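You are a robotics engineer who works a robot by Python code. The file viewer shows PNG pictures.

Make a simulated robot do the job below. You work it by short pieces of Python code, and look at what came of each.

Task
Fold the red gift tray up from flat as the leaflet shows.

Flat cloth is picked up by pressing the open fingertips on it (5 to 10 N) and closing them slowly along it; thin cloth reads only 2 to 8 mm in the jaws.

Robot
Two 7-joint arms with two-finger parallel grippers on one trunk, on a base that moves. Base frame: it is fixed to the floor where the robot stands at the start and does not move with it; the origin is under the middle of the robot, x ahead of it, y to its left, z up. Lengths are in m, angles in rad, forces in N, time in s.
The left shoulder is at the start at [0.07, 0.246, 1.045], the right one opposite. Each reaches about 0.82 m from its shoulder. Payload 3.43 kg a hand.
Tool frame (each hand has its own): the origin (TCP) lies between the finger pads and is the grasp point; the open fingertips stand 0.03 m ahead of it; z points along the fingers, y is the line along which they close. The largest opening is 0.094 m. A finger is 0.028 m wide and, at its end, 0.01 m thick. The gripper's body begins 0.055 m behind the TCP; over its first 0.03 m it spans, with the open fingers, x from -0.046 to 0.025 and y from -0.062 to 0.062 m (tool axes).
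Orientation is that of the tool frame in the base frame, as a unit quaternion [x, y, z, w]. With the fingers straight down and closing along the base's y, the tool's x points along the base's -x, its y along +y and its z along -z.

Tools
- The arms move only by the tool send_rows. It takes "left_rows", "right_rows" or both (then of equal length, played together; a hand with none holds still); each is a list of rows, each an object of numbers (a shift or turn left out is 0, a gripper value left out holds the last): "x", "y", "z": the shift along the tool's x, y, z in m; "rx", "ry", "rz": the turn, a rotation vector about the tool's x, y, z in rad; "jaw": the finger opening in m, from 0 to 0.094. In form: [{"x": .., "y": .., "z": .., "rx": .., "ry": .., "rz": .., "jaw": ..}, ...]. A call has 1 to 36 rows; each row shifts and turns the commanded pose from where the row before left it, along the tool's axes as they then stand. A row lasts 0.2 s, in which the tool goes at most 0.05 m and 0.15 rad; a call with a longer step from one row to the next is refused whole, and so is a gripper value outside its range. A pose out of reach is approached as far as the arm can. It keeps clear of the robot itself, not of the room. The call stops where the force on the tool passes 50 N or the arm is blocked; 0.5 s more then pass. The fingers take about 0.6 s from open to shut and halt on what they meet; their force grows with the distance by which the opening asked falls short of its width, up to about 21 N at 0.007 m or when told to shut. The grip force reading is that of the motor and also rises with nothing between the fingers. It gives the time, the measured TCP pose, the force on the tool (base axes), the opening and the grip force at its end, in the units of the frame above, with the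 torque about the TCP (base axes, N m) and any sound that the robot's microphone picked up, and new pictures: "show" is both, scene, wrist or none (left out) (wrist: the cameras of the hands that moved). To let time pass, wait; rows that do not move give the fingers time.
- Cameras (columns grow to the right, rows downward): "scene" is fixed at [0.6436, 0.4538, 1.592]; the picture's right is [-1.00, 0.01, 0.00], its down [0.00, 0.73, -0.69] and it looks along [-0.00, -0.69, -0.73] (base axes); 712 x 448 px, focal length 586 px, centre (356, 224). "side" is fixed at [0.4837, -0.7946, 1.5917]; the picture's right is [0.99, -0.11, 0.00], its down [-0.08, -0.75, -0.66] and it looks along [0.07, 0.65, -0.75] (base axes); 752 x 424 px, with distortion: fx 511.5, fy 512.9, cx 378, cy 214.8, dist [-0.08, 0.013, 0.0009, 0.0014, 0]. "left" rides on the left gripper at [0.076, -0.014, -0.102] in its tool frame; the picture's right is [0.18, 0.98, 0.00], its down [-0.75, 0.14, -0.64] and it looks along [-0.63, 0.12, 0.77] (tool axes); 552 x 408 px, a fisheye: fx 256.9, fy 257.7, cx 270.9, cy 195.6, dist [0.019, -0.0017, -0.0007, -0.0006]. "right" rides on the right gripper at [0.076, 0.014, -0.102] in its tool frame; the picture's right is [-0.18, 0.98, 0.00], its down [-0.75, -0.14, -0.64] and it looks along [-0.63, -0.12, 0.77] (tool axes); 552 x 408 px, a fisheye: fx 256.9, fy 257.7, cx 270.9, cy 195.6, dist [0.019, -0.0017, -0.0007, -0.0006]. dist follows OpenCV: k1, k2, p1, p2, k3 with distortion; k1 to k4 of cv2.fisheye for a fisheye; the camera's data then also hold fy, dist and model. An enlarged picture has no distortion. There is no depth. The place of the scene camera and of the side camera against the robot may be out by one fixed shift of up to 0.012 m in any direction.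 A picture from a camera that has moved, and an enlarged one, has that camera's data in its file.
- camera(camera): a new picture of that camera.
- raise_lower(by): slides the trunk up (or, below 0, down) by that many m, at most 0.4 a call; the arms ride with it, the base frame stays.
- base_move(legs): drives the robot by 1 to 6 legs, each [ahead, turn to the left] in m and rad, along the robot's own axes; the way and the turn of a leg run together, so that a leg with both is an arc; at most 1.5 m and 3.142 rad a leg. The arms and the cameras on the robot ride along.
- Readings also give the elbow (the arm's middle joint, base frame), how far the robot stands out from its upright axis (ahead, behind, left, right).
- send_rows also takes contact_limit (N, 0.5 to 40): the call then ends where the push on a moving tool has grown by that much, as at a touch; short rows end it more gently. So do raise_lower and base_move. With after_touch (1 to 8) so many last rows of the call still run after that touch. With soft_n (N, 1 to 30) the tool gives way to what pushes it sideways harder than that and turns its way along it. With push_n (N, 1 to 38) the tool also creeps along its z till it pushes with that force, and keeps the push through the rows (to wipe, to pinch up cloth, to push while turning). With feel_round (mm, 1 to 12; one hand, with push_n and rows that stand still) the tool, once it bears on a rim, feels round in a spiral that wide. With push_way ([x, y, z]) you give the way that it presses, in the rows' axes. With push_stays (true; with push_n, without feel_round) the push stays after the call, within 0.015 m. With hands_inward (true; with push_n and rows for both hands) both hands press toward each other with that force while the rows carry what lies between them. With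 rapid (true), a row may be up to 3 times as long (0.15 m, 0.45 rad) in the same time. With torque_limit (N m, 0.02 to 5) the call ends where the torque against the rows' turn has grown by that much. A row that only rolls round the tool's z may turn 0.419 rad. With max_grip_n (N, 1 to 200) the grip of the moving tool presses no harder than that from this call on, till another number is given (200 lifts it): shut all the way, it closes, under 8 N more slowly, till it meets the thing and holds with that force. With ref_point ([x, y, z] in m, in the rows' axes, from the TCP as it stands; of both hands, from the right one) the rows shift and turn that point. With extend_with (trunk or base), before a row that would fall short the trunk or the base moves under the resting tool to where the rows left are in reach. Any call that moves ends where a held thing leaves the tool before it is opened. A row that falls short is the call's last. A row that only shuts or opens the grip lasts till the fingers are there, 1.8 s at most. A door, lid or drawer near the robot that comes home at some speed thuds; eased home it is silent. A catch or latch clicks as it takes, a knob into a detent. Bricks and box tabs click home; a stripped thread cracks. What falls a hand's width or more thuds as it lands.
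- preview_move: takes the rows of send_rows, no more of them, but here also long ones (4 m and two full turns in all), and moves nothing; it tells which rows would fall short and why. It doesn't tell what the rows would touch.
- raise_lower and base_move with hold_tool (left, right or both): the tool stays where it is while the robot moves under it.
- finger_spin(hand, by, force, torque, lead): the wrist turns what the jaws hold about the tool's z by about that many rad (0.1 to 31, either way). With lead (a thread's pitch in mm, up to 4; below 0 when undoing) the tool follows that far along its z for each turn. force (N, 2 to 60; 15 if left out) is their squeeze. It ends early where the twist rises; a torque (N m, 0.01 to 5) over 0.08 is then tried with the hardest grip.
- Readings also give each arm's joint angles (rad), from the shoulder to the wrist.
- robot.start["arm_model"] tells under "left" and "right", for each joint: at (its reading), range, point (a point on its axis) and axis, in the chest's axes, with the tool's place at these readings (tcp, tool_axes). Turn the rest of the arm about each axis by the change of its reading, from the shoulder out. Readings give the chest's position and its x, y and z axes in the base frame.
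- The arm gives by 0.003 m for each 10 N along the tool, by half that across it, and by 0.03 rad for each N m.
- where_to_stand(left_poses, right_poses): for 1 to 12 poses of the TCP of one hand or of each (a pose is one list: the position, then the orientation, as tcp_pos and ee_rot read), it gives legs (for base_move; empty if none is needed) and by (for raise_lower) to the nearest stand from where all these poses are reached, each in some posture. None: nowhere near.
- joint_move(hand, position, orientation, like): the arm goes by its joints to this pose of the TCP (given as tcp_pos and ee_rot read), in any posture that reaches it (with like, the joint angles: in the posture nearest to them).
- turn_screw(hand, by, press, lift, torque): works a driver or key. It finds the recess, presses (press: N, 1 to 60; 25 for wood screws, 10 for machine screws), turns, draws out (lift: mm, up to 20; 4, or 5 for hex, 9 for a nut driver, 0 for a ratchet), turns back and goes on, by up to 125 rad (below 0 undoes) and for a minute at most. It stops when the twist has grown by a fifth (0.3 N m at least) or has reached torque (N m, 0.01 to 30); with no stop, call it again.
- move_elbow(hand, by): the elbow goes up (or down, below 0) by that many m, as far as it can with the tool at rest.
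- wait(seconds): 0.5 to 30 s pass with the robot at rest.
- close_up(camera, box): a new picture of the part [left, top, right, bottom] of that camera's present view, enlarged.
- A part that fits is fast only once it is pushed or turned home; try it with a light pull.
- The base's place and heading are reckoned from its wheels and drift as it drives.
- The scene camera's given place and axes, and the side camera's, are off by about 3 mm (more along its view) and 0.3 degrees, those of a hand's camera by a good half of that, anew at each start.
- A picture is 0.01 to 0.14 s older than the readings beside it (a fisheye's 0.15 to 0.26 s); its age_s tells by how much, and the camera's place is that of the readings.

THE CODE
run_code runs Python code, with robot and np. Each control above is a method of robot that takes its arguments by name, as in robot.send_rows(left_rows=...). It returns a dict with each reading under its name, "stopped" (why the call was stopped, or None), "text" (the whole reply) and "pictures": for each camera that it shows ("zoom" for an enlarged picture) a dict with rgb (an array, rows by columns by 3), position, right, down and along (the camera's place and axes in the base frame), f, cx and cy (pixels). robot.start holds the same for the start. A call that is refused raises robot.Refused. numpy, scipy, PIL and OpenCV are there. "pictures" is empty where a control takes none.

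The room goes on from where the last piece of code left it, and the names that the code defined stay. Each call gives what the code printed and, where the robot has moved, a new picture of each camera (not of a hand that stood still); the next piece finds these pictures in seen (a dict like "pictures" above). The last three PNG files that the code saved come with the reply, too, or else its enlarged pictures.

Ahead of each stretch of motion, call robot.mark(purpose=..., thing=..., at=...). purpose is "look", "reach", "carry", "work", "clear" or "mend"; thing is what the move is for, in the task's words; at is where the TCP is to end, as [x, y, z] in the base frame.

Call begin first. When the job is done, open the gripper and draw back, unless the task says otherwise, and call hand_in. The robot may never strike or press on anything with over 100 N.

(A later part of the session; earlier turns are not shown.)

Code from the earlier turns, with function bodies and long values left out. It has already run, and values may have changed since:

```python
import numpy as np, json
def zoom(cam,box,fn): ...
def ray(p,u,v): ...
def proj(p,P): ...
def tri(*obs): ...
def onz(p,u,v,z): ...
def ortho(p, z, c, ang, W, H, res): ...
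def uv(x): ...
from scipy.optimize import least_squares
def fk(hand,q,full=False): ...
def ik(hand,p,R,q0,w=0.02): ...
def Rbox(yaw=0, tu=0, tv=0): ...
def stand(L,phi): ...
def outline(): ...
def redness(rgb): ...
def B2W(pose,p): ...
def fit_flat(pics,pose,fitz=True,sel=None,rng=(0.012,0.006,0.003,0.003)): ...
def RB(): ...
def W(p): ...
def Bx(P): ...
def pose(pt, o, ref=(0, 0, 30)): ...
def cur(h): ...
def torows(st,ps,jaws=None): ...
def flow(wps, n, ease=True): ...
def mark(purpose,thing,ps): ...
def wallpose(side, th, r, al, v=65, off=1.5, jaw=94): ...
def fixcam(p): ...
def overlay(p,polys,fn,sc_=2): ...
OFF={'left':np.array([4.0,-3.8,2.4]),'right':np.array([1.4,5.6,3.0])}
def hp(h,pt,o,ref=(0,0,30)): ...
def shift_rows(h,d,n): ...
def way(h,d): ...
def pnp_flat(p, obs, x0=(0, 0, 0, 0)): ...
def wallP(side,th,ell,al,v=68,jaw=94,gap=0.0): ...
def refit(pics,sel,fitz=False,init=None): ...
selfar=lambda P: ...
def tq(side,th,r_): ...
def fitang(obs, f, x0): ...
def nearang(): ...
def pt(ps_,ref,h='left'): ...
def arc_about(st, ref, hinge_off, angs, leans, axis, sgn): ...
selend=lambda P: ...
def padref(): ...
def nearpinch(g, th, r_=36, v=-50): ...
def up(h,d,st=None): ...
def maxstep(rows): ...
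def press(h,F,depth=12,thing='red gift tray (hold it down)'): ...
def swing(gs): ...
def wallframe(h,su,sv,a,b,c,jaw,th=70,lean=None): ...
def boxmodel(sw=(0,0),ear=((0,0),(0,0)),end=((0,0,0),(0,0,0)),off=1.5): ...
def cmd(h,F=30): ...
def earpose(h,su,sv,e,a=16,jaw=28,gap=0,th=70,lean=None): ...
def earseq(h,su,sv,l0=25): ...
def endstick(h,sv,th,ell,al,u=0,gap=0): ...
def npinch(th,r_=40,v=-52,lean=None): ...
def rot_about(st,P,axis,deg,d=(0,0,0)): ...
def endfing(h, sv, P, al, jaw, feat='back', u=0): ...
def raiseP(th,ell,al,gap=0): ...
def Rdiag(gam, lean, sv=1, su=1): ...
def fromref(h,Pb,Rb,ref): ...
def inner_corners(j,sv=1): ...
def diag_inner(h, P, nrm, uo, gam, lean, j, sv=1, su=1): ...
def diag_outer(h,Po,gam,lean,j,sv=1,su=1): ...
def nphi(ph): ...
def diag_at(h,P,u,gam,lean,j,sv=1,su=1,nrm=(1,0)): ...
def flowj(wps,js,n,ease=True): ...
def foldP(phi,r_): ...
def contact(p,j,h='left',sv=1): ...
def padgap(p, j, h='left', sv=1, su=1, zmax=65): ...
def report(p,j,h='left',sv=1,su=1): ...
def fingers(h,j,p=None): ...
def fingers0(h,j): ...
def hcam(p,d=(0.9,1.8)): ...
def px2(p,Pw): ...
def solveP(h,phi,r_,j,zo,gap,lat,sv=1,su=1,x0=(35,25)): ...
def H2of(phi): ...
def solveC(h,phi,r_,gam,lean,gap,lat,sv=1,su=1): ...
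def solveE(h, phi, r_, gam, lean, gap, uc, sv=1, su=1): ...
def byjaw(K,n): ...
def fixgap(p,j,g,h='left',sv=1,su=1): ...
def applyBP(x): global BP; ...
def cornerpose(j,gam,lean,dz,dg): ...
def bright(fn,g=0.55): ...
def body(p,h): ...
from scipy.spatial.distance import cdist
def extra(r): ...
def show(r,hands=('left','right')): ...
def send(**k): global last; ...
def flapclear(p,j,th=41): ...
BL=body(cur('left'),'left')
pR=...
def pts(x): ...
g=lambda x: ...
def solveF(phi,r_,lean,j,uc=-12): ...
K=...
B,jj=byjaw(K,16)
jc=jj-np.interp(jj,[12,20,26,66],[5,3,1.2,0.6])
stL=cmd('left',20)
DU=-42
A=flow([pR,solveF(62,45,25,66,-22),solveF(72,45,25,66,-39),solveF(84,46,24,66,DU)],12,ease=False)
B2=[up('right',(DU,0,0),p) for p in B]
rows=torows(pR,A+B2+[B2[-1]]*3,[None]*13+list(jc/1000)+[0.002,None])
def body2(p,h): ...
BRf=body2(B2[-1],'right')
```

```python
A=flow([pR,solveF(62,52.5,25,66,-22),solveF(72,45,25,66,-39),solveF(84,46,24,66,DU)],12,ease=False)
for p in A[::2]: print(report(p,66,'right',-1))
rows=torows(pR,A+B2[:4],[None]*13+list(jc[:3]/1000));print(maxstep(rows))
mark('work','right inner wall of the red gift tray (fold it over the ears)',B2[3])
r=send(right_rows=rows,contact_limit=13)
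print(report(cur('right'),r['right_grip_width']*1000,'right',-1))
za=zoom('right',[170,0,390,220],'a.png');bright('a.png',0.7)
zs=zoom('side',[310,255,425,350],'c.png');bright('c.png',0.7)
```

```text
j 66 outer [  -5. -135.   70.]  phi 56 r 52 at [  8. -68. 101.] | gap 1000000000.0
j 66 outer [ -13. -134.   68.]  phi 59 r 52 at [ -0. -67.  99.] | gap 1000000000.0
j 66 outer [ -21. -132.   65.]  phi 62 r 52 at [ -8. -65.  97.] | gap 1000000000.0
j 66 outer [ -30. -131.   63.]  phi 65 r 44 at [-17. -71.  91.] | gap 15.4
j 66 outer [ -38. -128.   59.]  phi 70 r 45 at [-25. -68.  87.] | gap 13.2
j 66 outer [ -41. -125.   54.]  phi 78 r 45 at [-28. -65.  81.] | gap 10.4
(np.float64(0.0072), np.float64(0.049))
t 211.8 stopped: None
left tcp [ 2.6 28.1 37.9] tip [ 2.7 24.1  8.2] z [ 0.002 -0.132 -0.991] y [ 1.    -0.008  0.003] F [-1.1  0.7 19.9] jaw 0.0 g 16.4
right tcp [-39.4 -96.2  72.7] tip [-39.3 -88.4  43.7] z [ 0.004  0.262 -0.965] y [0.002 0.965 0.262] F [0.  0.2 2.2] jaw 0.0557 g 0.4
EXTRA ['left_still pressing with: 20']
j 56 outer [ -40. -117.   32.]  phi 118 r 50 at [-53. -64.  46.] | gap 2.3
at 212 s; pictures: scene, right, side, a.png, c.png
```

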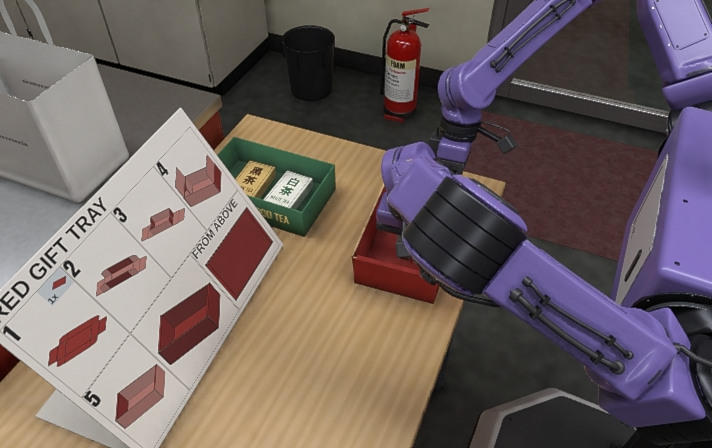

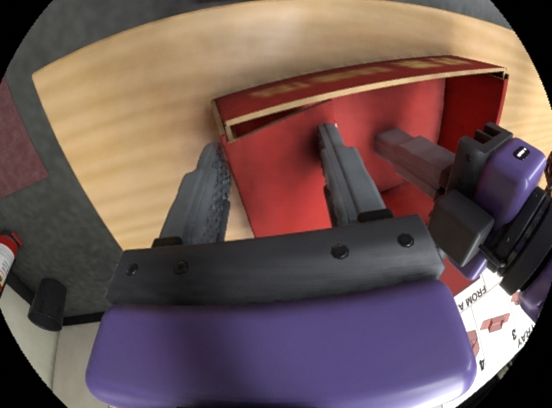

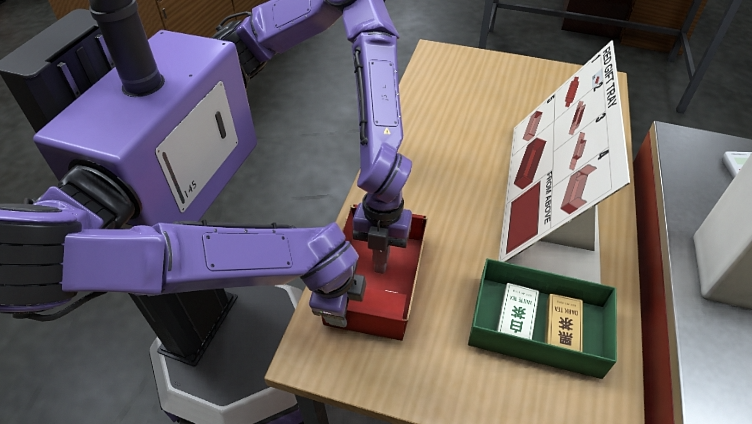

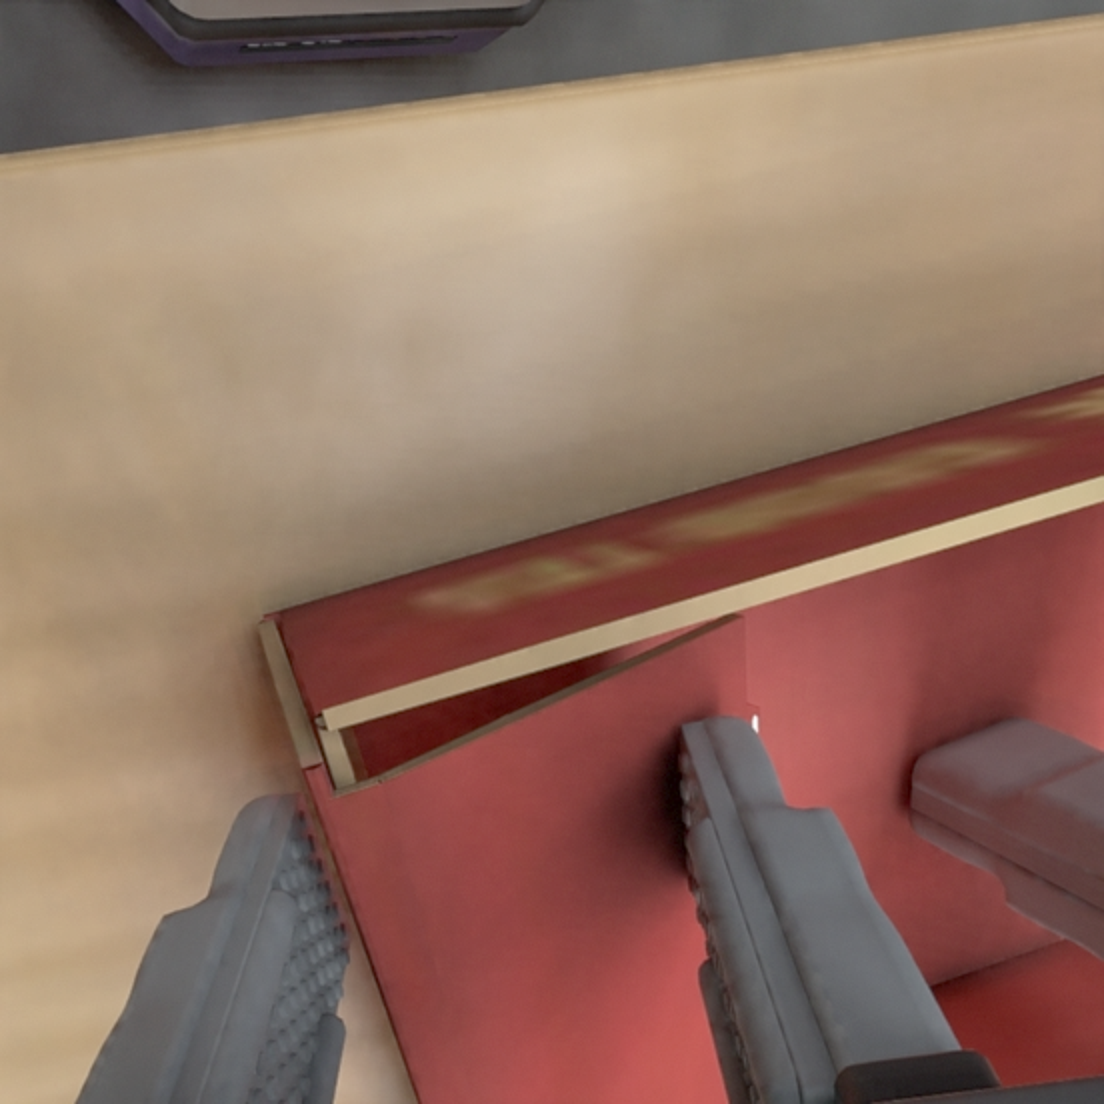

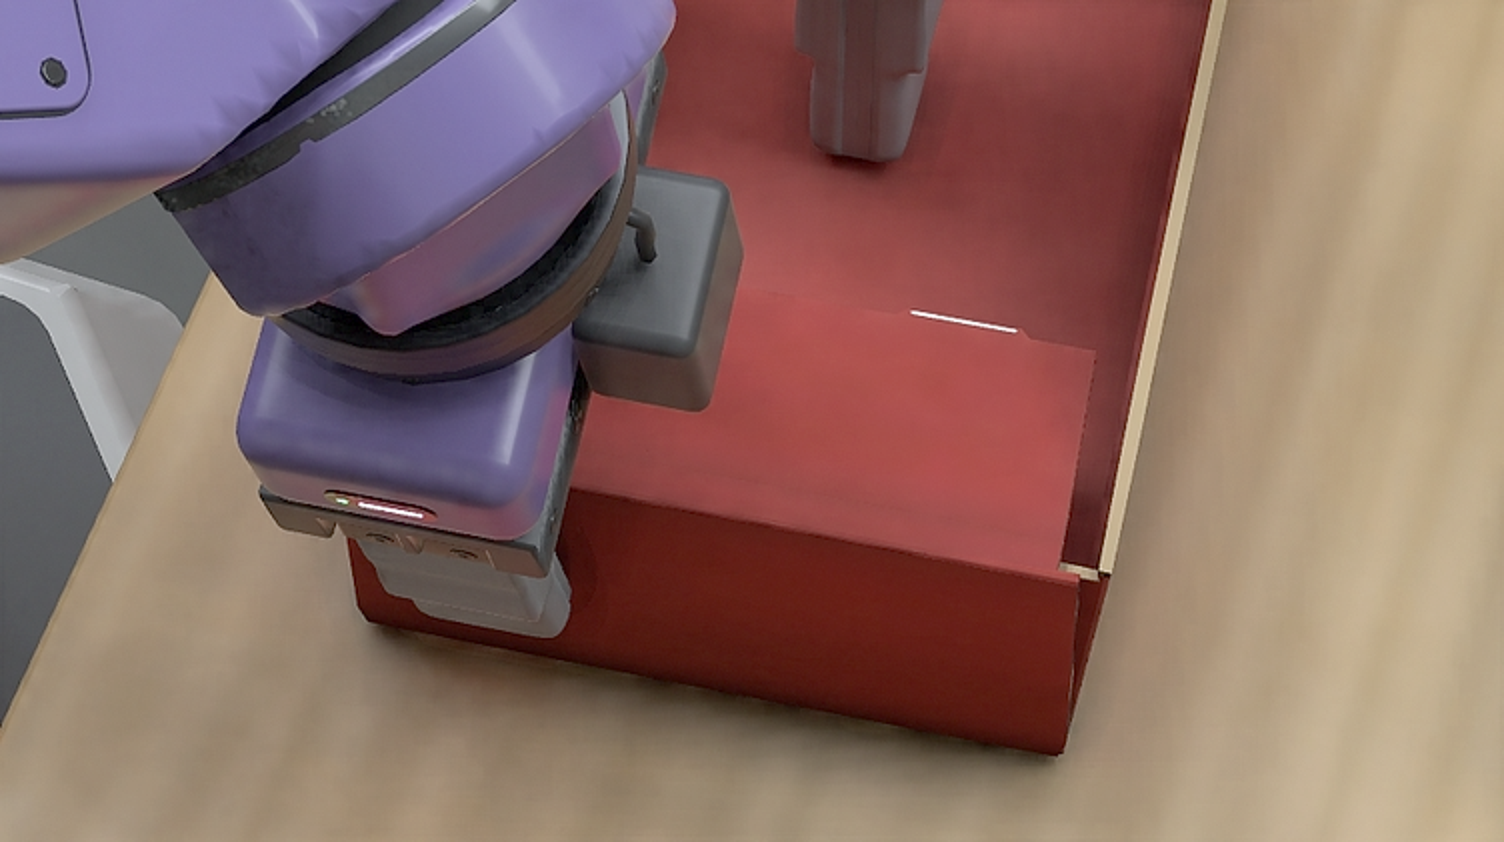

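```python
P2=B2[4:]+[B2[-1]]*3;J2=list(jc[3:]/1000)+[0.002,None];print(len(P2),len(J2))
rows=torows(B2[3],P2,J2)
mark('work','right inner wall of the red gift tray (fold it down, press it out against the ears)',B2[-1])
r=send(right_rows=rows,contact_limit=14)
print(report(cur('right'),r['right_grip_width']*1000,'right',-1))
za=zoom('right',[190,40,370,220],'a.png');bright('a.png',0.7)
zs=zoom('side',[310,255,425,350],'c.png');bright('c.png',0.7)
```

```text
15 15
t 214.2 stopped: stopped in row 10 (right hand): the force on the tool changed by as much as was asked; the commanded pose now lies on the row's line, as far along as the tool got
left tcp [ 2.6 28.1 37.9] tip [ 2.7 24.2  8.2] z [ 0.002 -0.13  -0.992] y [ 1.    -0.006  0.003] F [-1.5  2.4 20.7] jaw 0.0 g 16.7
right tcp [ -41.3 -104.6   56. ] tip [ -41.2 -104.3   26. ] z [ 0.002  0.011 -1.   ] y [0.004 1.    0.011] F [-0.3 -6.5  0.8] jaw 0.0235 g 11.7
EXTRA ['left_still pressing with: 20', "stopped in row 10 (right hand): the force on the tool changed by as much as was asked; the commanded pose now lies on the row's line, as far along as the tool got"]
j 24 outer [ -42. -118.   21.]  phi 167 r 46 at [-29. -95.  22.] | gap 3.1
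at 214 s; pictures: scene, right, side, a.png, c.png
```

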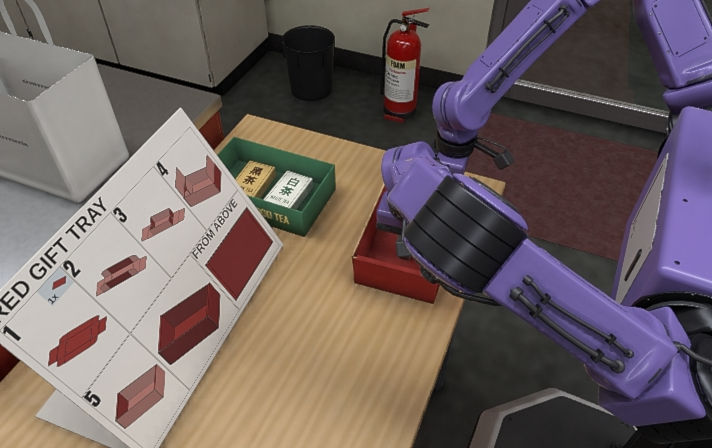

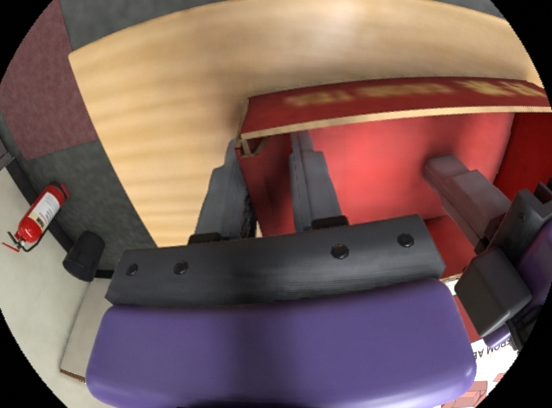

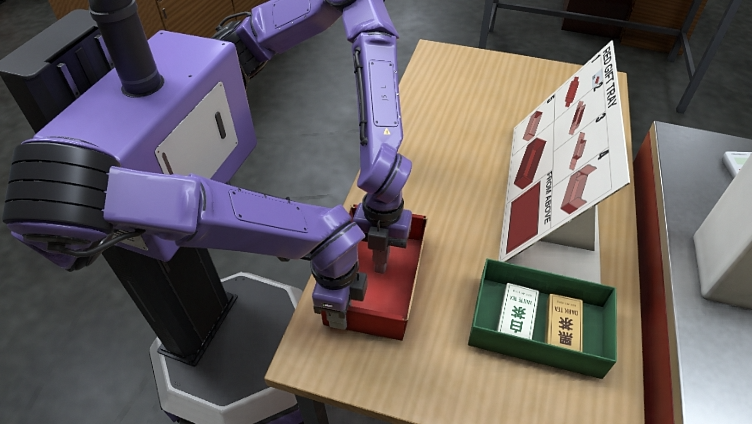

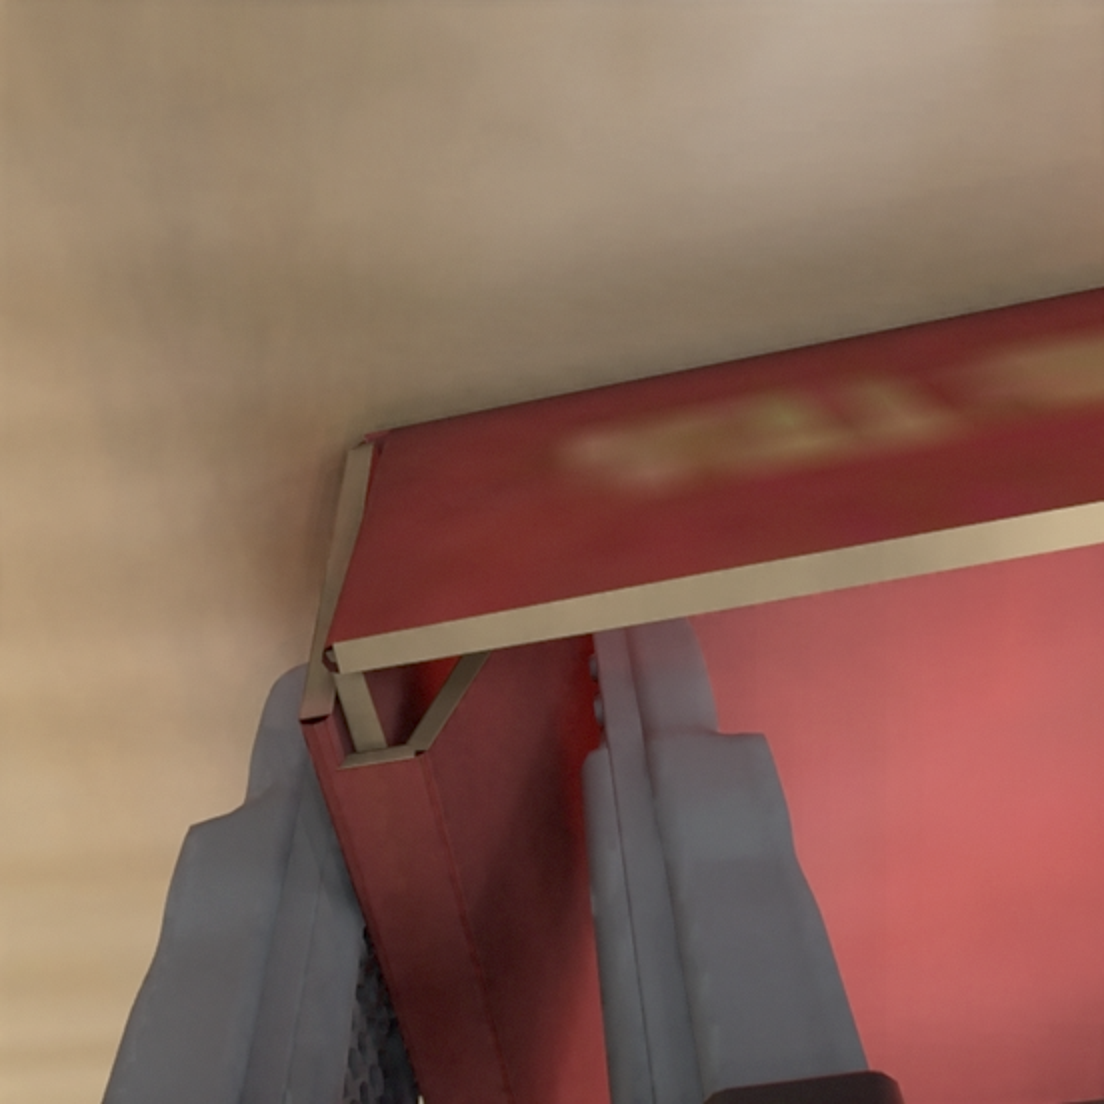

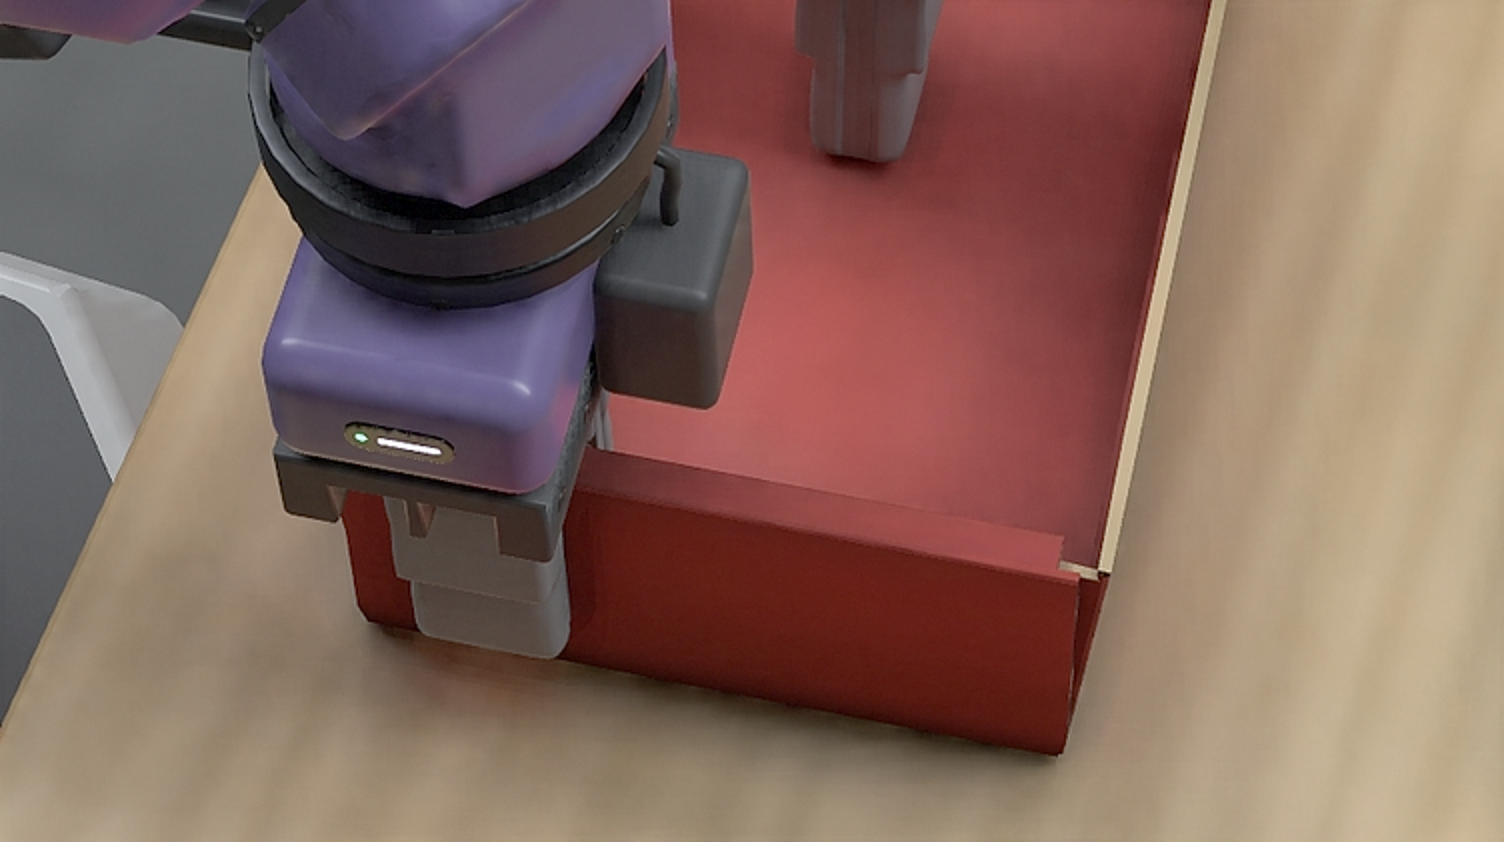

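```python
st=cur('right');j0=23.5
Pc=pt(st,(0,-j0/2,-14),'right');print(Pc.round(1))
def wallpose(j,lean,dv,dz): return fromref('right',Pc+[0,dv,dz],Rdiag(90,lean,-1,1),(0,-j/2,-14))
ja=[23,21.3,19.3,17.5,16,15.2];jcmd=[16.5,13,9.5,6,2.5,None]
ps=[wallpose(j,l,dv,0) for j,l,dv in zip(ja,(-0.6,-2,-3.3,-4.6,-5.7,-6.3),(-0.5,-0.8,-0.8,-0.8,-0.8,-0.8))]
for p,j in zip(ps,ja): print(report(p,j,'right',-1),round(cdist(body2(p,'right'),body2(cur('left'),'left')).min()*1000))
rows=torows(st,ps+[ps[-1]]*2,[None]+[j/1000 if j else None for j in jcmd]+[None])
pv=robot.preview_move(right_rows=rows)['text'];print(pv)
if 'every row' in pv:
    mark('work','right inner wall of the red gift tray (press it out against the ears)',ps[-1])
    r=send(right_rows=rows,contact_limit=22)
    print(report(cur('right'),r['right_grip_width']*1000,'right',-1))
    za=zoom('right',[215,90,335,210],'a.png');bright('a.png',0.6)
```

```text
[ -42.4 -118.7   65.4]
j 23 outer [ -42. -120.   21.]  phi 169 r 46 at [-29. -97.  21.] | gap 4.2 30
j 21 outer [ -42. -121.   21.]  phi 173 r 46 at [ -29. -100.   21.] | gap 4.6 30
j 19 outer [ -42. -122.   21.]  phi 177 r 45 at [ -55. -103.   20.] | gap 4.7 30
j 18 outer [ -42. -123.   22.]  phi 180 r 45 at [ -29. -106.   20.] | gap 4.7 30
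j 16 outer [ -42. -124.   22.]  phi 183 r 45 at [ -55. -108.   20.] | gap 4.8 30
j 15 outer [ -42. -124.   22.]  phi 185 r 45 at [ -29. -109.   20.] | gap 4.9 30
every row is in reach
t 216.8 stopped: None
left tcp [ 2.7 28.2 37.9] tip [ 2.9 24.2  8.2] z [ 0.008 -0.132 -0.991] y [ 1.    -0.005  0.009] F [-0.8  1.6 19.4] jaw 0.0 g 16.3
right tcp [ -41.1 -109.8   56.3] tip [ -41.2 -112.6   26.4] z [-0.002 -0.091 -0.996] y [ 0.004  0.996 -0.091] F [-2.6 -3.6  6.8] jaw 0.0142 g 20.6
EXTRA ['left_still pressing with: 20']
j 14 outer [ -42. -122.   23.]  phi 183 r 44 at [ -29. -108.   21.] | gap 3.1
at 217 s; pictures: scene, right, side, a.png
```

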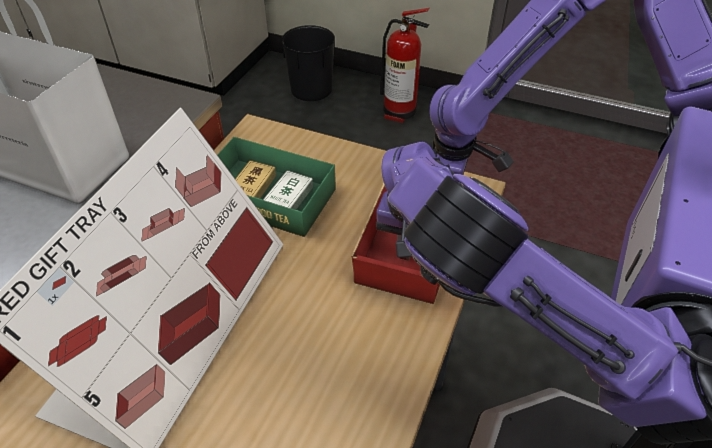

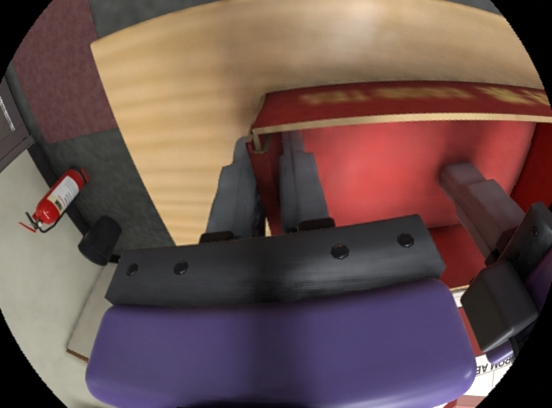

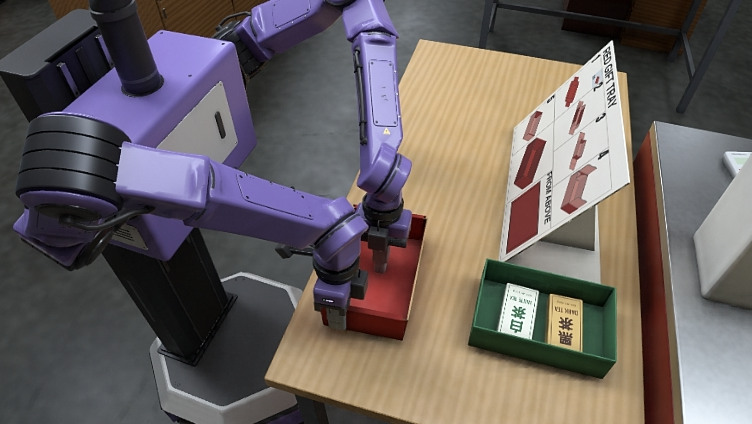

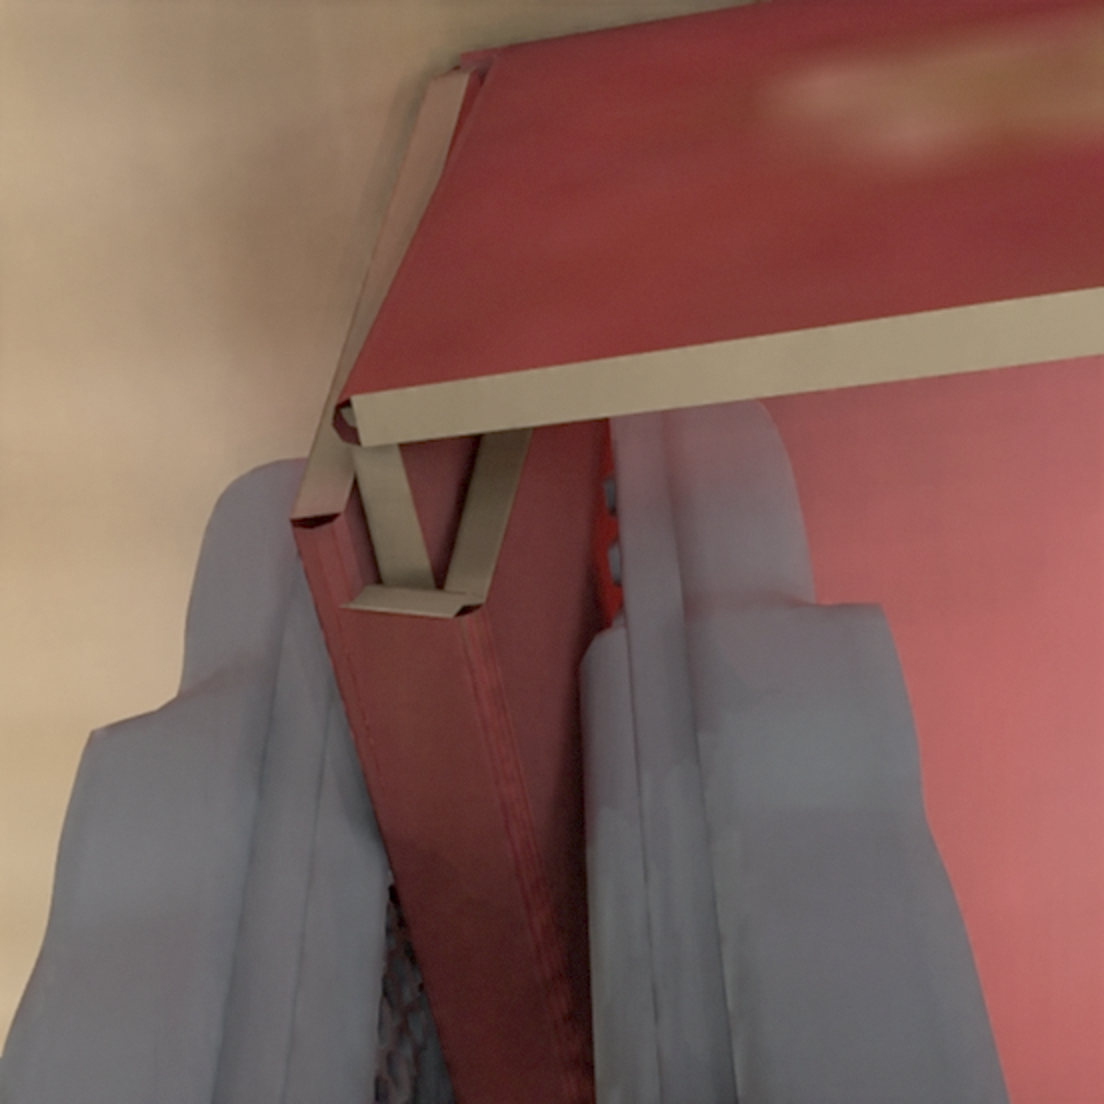

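```python
def linefit(p,a,b):
    # angle from vertical, in the v-z plane, of an edge seen from pixel a (top) to b (bottom), lying at known u
    o,d1=ray(p,(a[0]+.5)/2-.5,(a[1]+.5)/2-.5);o,d2=ray(p,(b[0]+.5)/2-.5,(b[1]+.5)/2-.5)
    return RB().T@np.cross(d1,d2),Bx(o),RB().T@d1
def tilt(n,du):
    # direction (du, t, -1) lies in the plane
    return np.degrees(np.arctan((n[2]-n[0]*du)/n[1]))
for nm,a,b,du in(('outer wall, outer edge',(291,520),(431,76),0),('outer wall, inner edge',(342,513),(355,470),0),('inner wall, box side',(487,602),(531,430),2.8/64.4),('inner wall, ear side',(444,588),(483,435),2.8/64.4)):
    n,o,d=linefit(za,a,b);print(nm,round(tilt(n,du),1))
print(o.round(0))
zl=zoom('left',[60,130,480,330],'b.png');zc=zoom('scene',[370,160,460,240],'c.png')
```

```text
outer wall, outer edge -0.7
outer wall, inner edge -0.1
inner wall, box side 0.9
inner wall, ear side -0.1
[-116.  -87.  159.]
at 217 s; pictures: b.png, c.png
```

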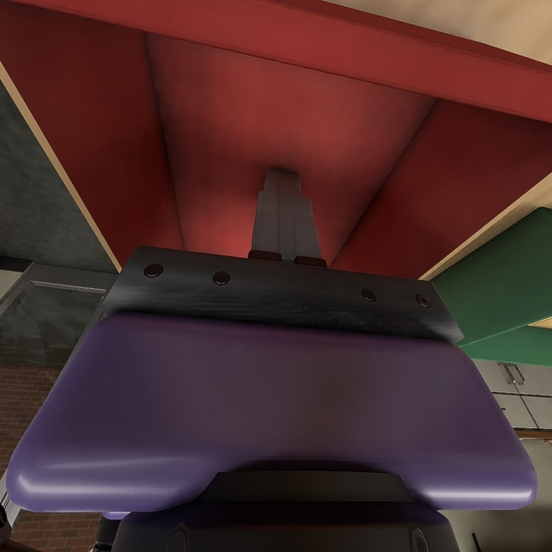

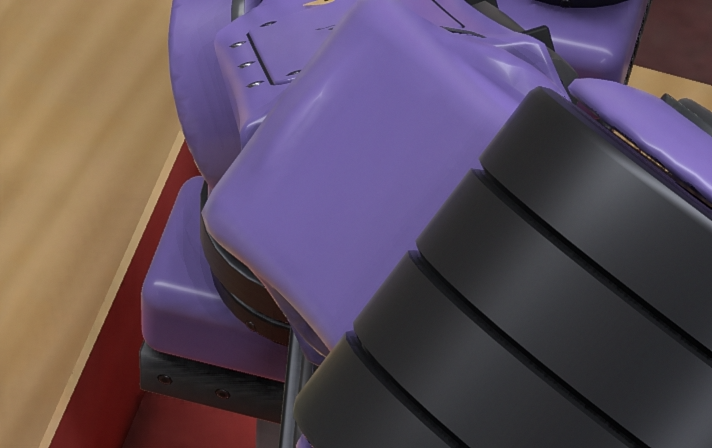

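```python
stL=cmd('left',20);o=(-90,25,22);ref=(0,6.5,29.5)
tgt=hp('left',(55,-107.5,79),o,ref)
wps=[stL,up('left',(0,0,22)),hp('left',(20,0,68),(-90,10,13)),hp('left',(46,-60,92),(-90,22,20),ref),hp('left',(55,-101,89),o,ref),tgt]
ps=flow(wps,14);BRf=body2(cur('right'),'right')
for p in ps:
    cs=np.array([pt(p,(x,y,30)) for x in(-14,14) for y in(-9,9)])
    print(pt(p,(0,0,30)).round(0),'low',cs[:,2].min().round(0),'umax',cs[:,0].max().round(0),round(cdist(body2(p,'left'),BRf).min()*1000))
print(round(cdist(body2(up('left',(0,0,-14),tgt),'left'),BRf).min()*1000))
rows=torows(stL,ps);pv=robot.preview_move(left_rows=rows+torows(tgt,[up('left',(0,0,-24),tgt)]))['text'];print(pv,maxstep(rows))
if 'every row' in pv:
    mark('reach','top of the right inner wall of the red gift tray',tgt)
    r=send(left_rows=rows);pL=tgt
    zl=zoom('left',[150,40,370,260],'b.png');bright('b.png',0.6);zs=zoom('side',[310,255,425,350],'c.png');bright('c.png',0.7)
```

```text
[ 4. 28.  4.] low 2.0 umax 14.0 30
[ 4. 28. 16.] low 14.0 umax 14.0 28
[ 4. 27. 29.] low 27.0 umax 13.0 28
[ 7. 22. 42.] low 39.0 umax 16.0 24
[13. 13. 55.] low 52.0 umax 22.0 18
[19.  2. 67.] low 62.0 umax 28.0 22
[ 24. -11.  76.] low 70.0 umax 33.0 19
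[ 30. -26.  85.] low 78.0 umax 39.0 8
[ 35. -43.  91.] low 84.0 umax 44.0 16
[ 40. -60.  94.] low 86.0 umax 48.0 13
[ 45. -78.  94.] low 85.0 umax 53.0 16
[ 48. -94.  92.] low 84.0 umax 56.0 17
[  49. -103.   89.] low 80.0 umax 57.0 19
[  49. -107.   81.] low 72.0 umax 57.0 23
20
every row is in reach (np.float64(0.0188), np.float64(0.066))
t 221.1 stopped: None
left tcp [ 60.9 -99.9 110.2] tip [  48.1 -110.1   85.1] z [-0.425 -0.342 -0.838] y [ 0.905 -0.156 -0.395] F [ 0.1 -0.2  0. ] jaw 0.0 g 16.3
right tcp [ -38.6 -109.6   56.5] tip [ -38.6 -112.4   26.6] z [-0.001 -0.091 -0.996] y [ 0.002  0.996 -0.091] F [-1.9 -1.2  8.5] jaw 0.0141 g 20.0
EXTRA []
at 221 s; pictures: scene, left, side, b.png, c.png
```

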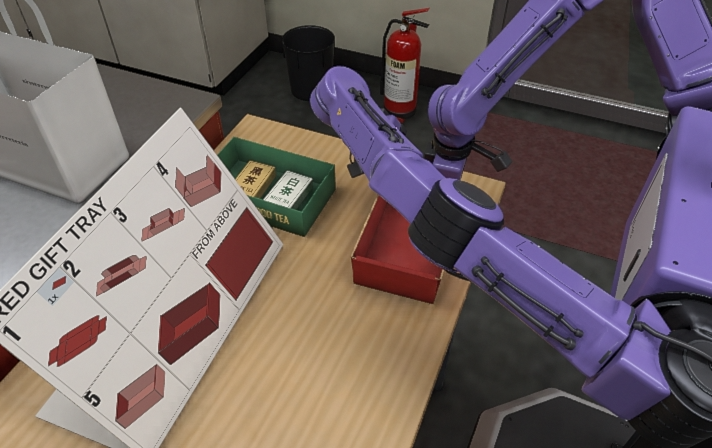

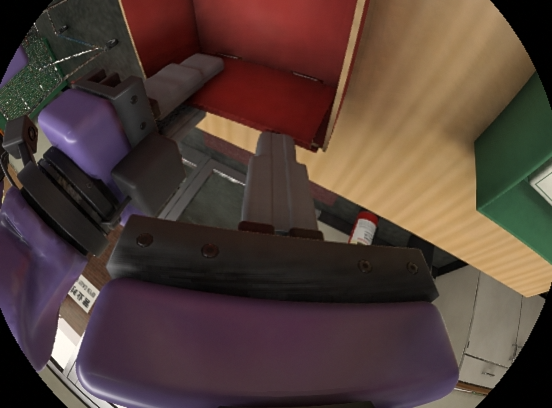

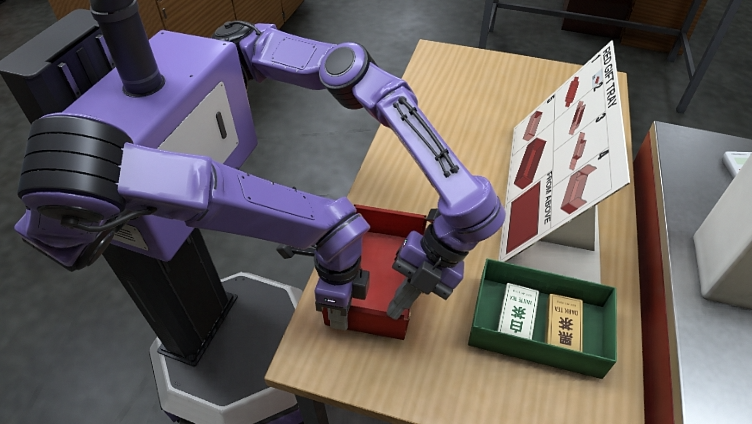

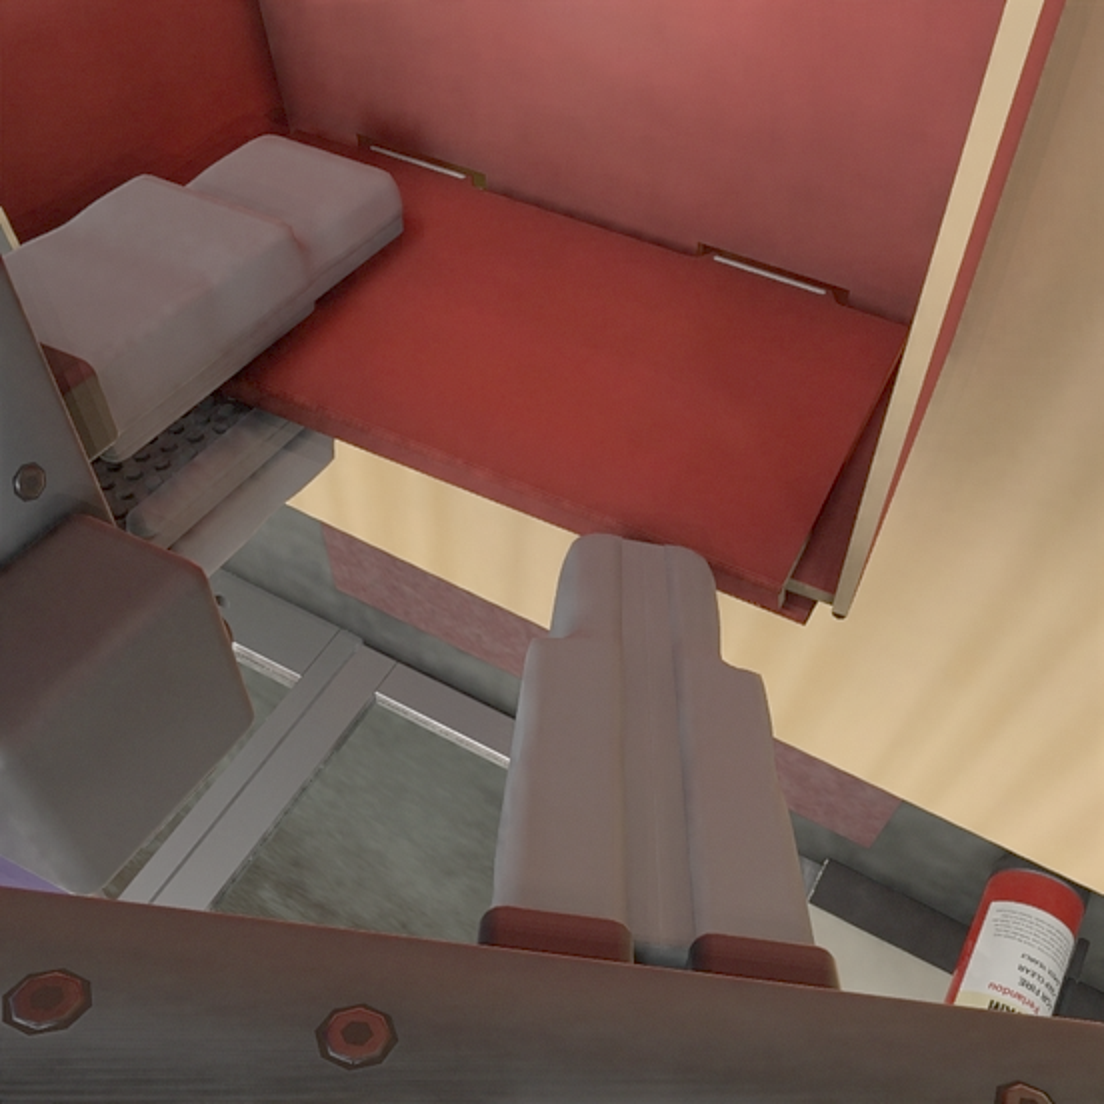

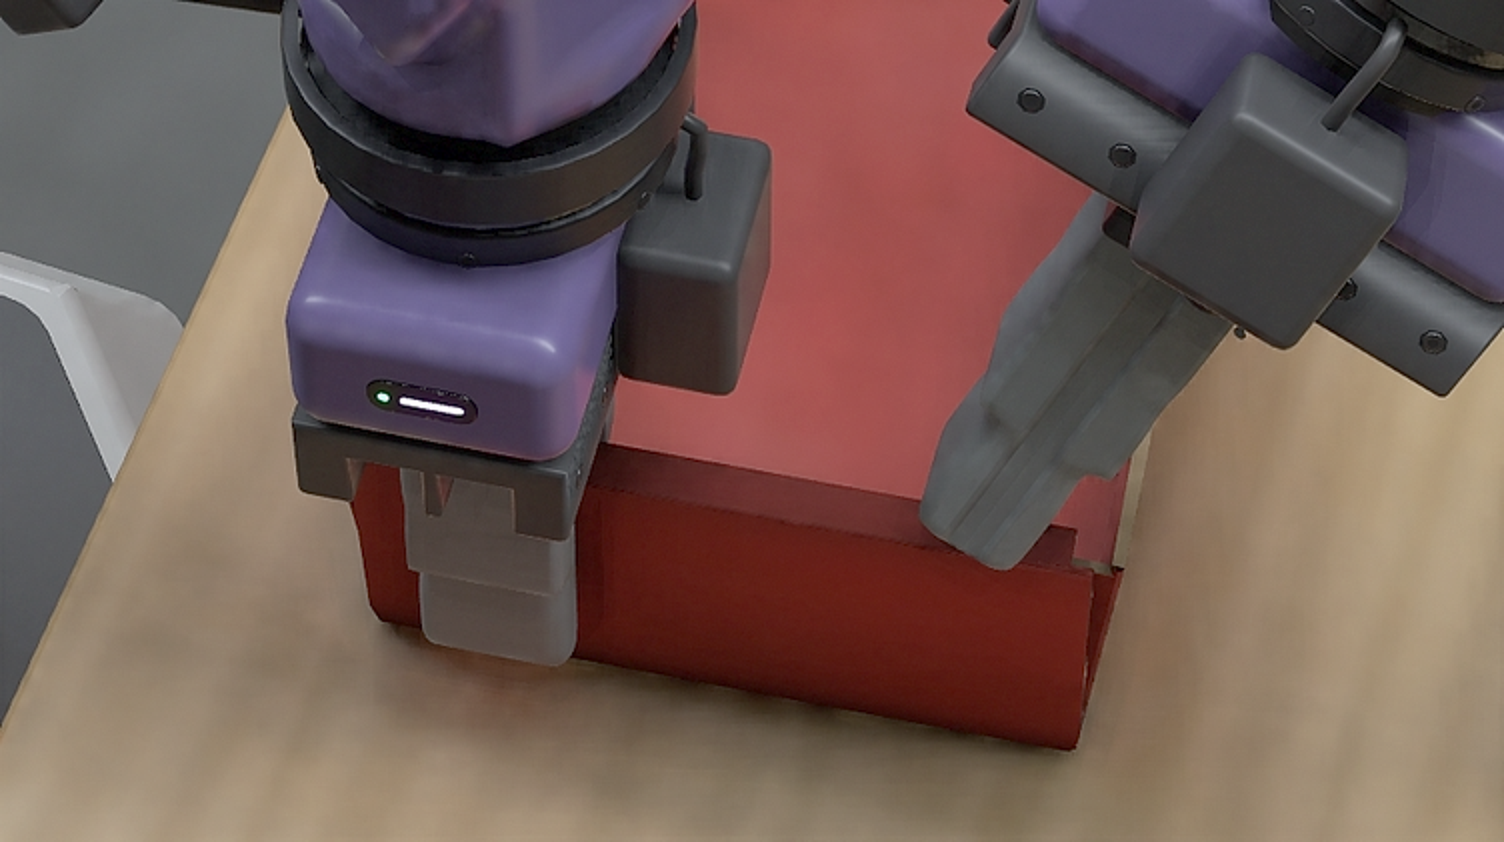

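```python
zs_=np.cumsum([4,3,2,2,2,2,2,2,2,2])
ps=[up('left',(0,0,-z),pL) for z in zs_]
rowsR=[{'jaw':0.0105}]+[{} for _ in ps[1:]]
mark('work','top of the right inner wall of the red gift tray (press the tabs home)',up('left',(0,0,-13),pL))
r=send(left_rows=torows(pL,ps),right_rows=rowsR,contact_limit=28)
print(r['text'][-700:])
zl=zoom('left',[190,30,350,160],'b.png');bright('b.png',0.6);za=zoom('right',[215,90,335,210],'a.png');bright('a.png',0.6)
```

```text
t 224.4 stopped: stopped in row 10 (left hand): the force on the tool changed by as much as was asked; the commanded pose now lies on the row's line, as far along as the tool got
left tcp [  62.4 -100.6  100.9] tip [  49.4 -111.1   76. ] z [-0.432 -0.349 -0.831] y [ 0.902 -0.158 -0.402] F [-0.9  2.7  5.4] jaw 0.0 g 16.7
right tcp [ -37.2 -108.    57. ] tip [ -37.2 -110.4   27.1] z [ 0.001 -0.081 -0.997] y [-0.002  0.997 -0.081] F [-0.9 -0.3  1.5] jaw 0.0147 g 11.7
EXTRA ['heard: click, click', "stopped in row 10 (left hand): the force on the tool changed by as much as was asked; the commanded pose now lies on the row's line, as far along as the tool got"]
_force: 11.7
right_joint angles: [2.534, 0.239, 0.513, 2.011, -0.501, -0.988, 1.031]
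right_elbow: [0.2397, -0.4129, 1.2625]
left joints allow a turn about the tool's z of: [2.967, -3.491]
right joints allow a turn about the tool's z of: [2.269, -5.236]
trunk travel left (down, up): [-0.624, 0.216]
robot x, y, heading: [0.1383, -0.0313, -0.451]
stands out: [0.668, 0.272, 0.31, 0.368]
chest position: [0.1407, -0.0325, 1.0436]
chest axes: [[0.9003, -0.4352, 0.0011], [0.4352, 0.9003, -0.0004], [-0.0008, 0.0008, 1.0]]
heard: click, click
stopped in row 10 (left hand): the force on the tool changed by as much as was asked; the commanded pose now lies on the row's line, as far along as the tool got
at 224 s; pictures: scene, left, side, b.png, a.png
```

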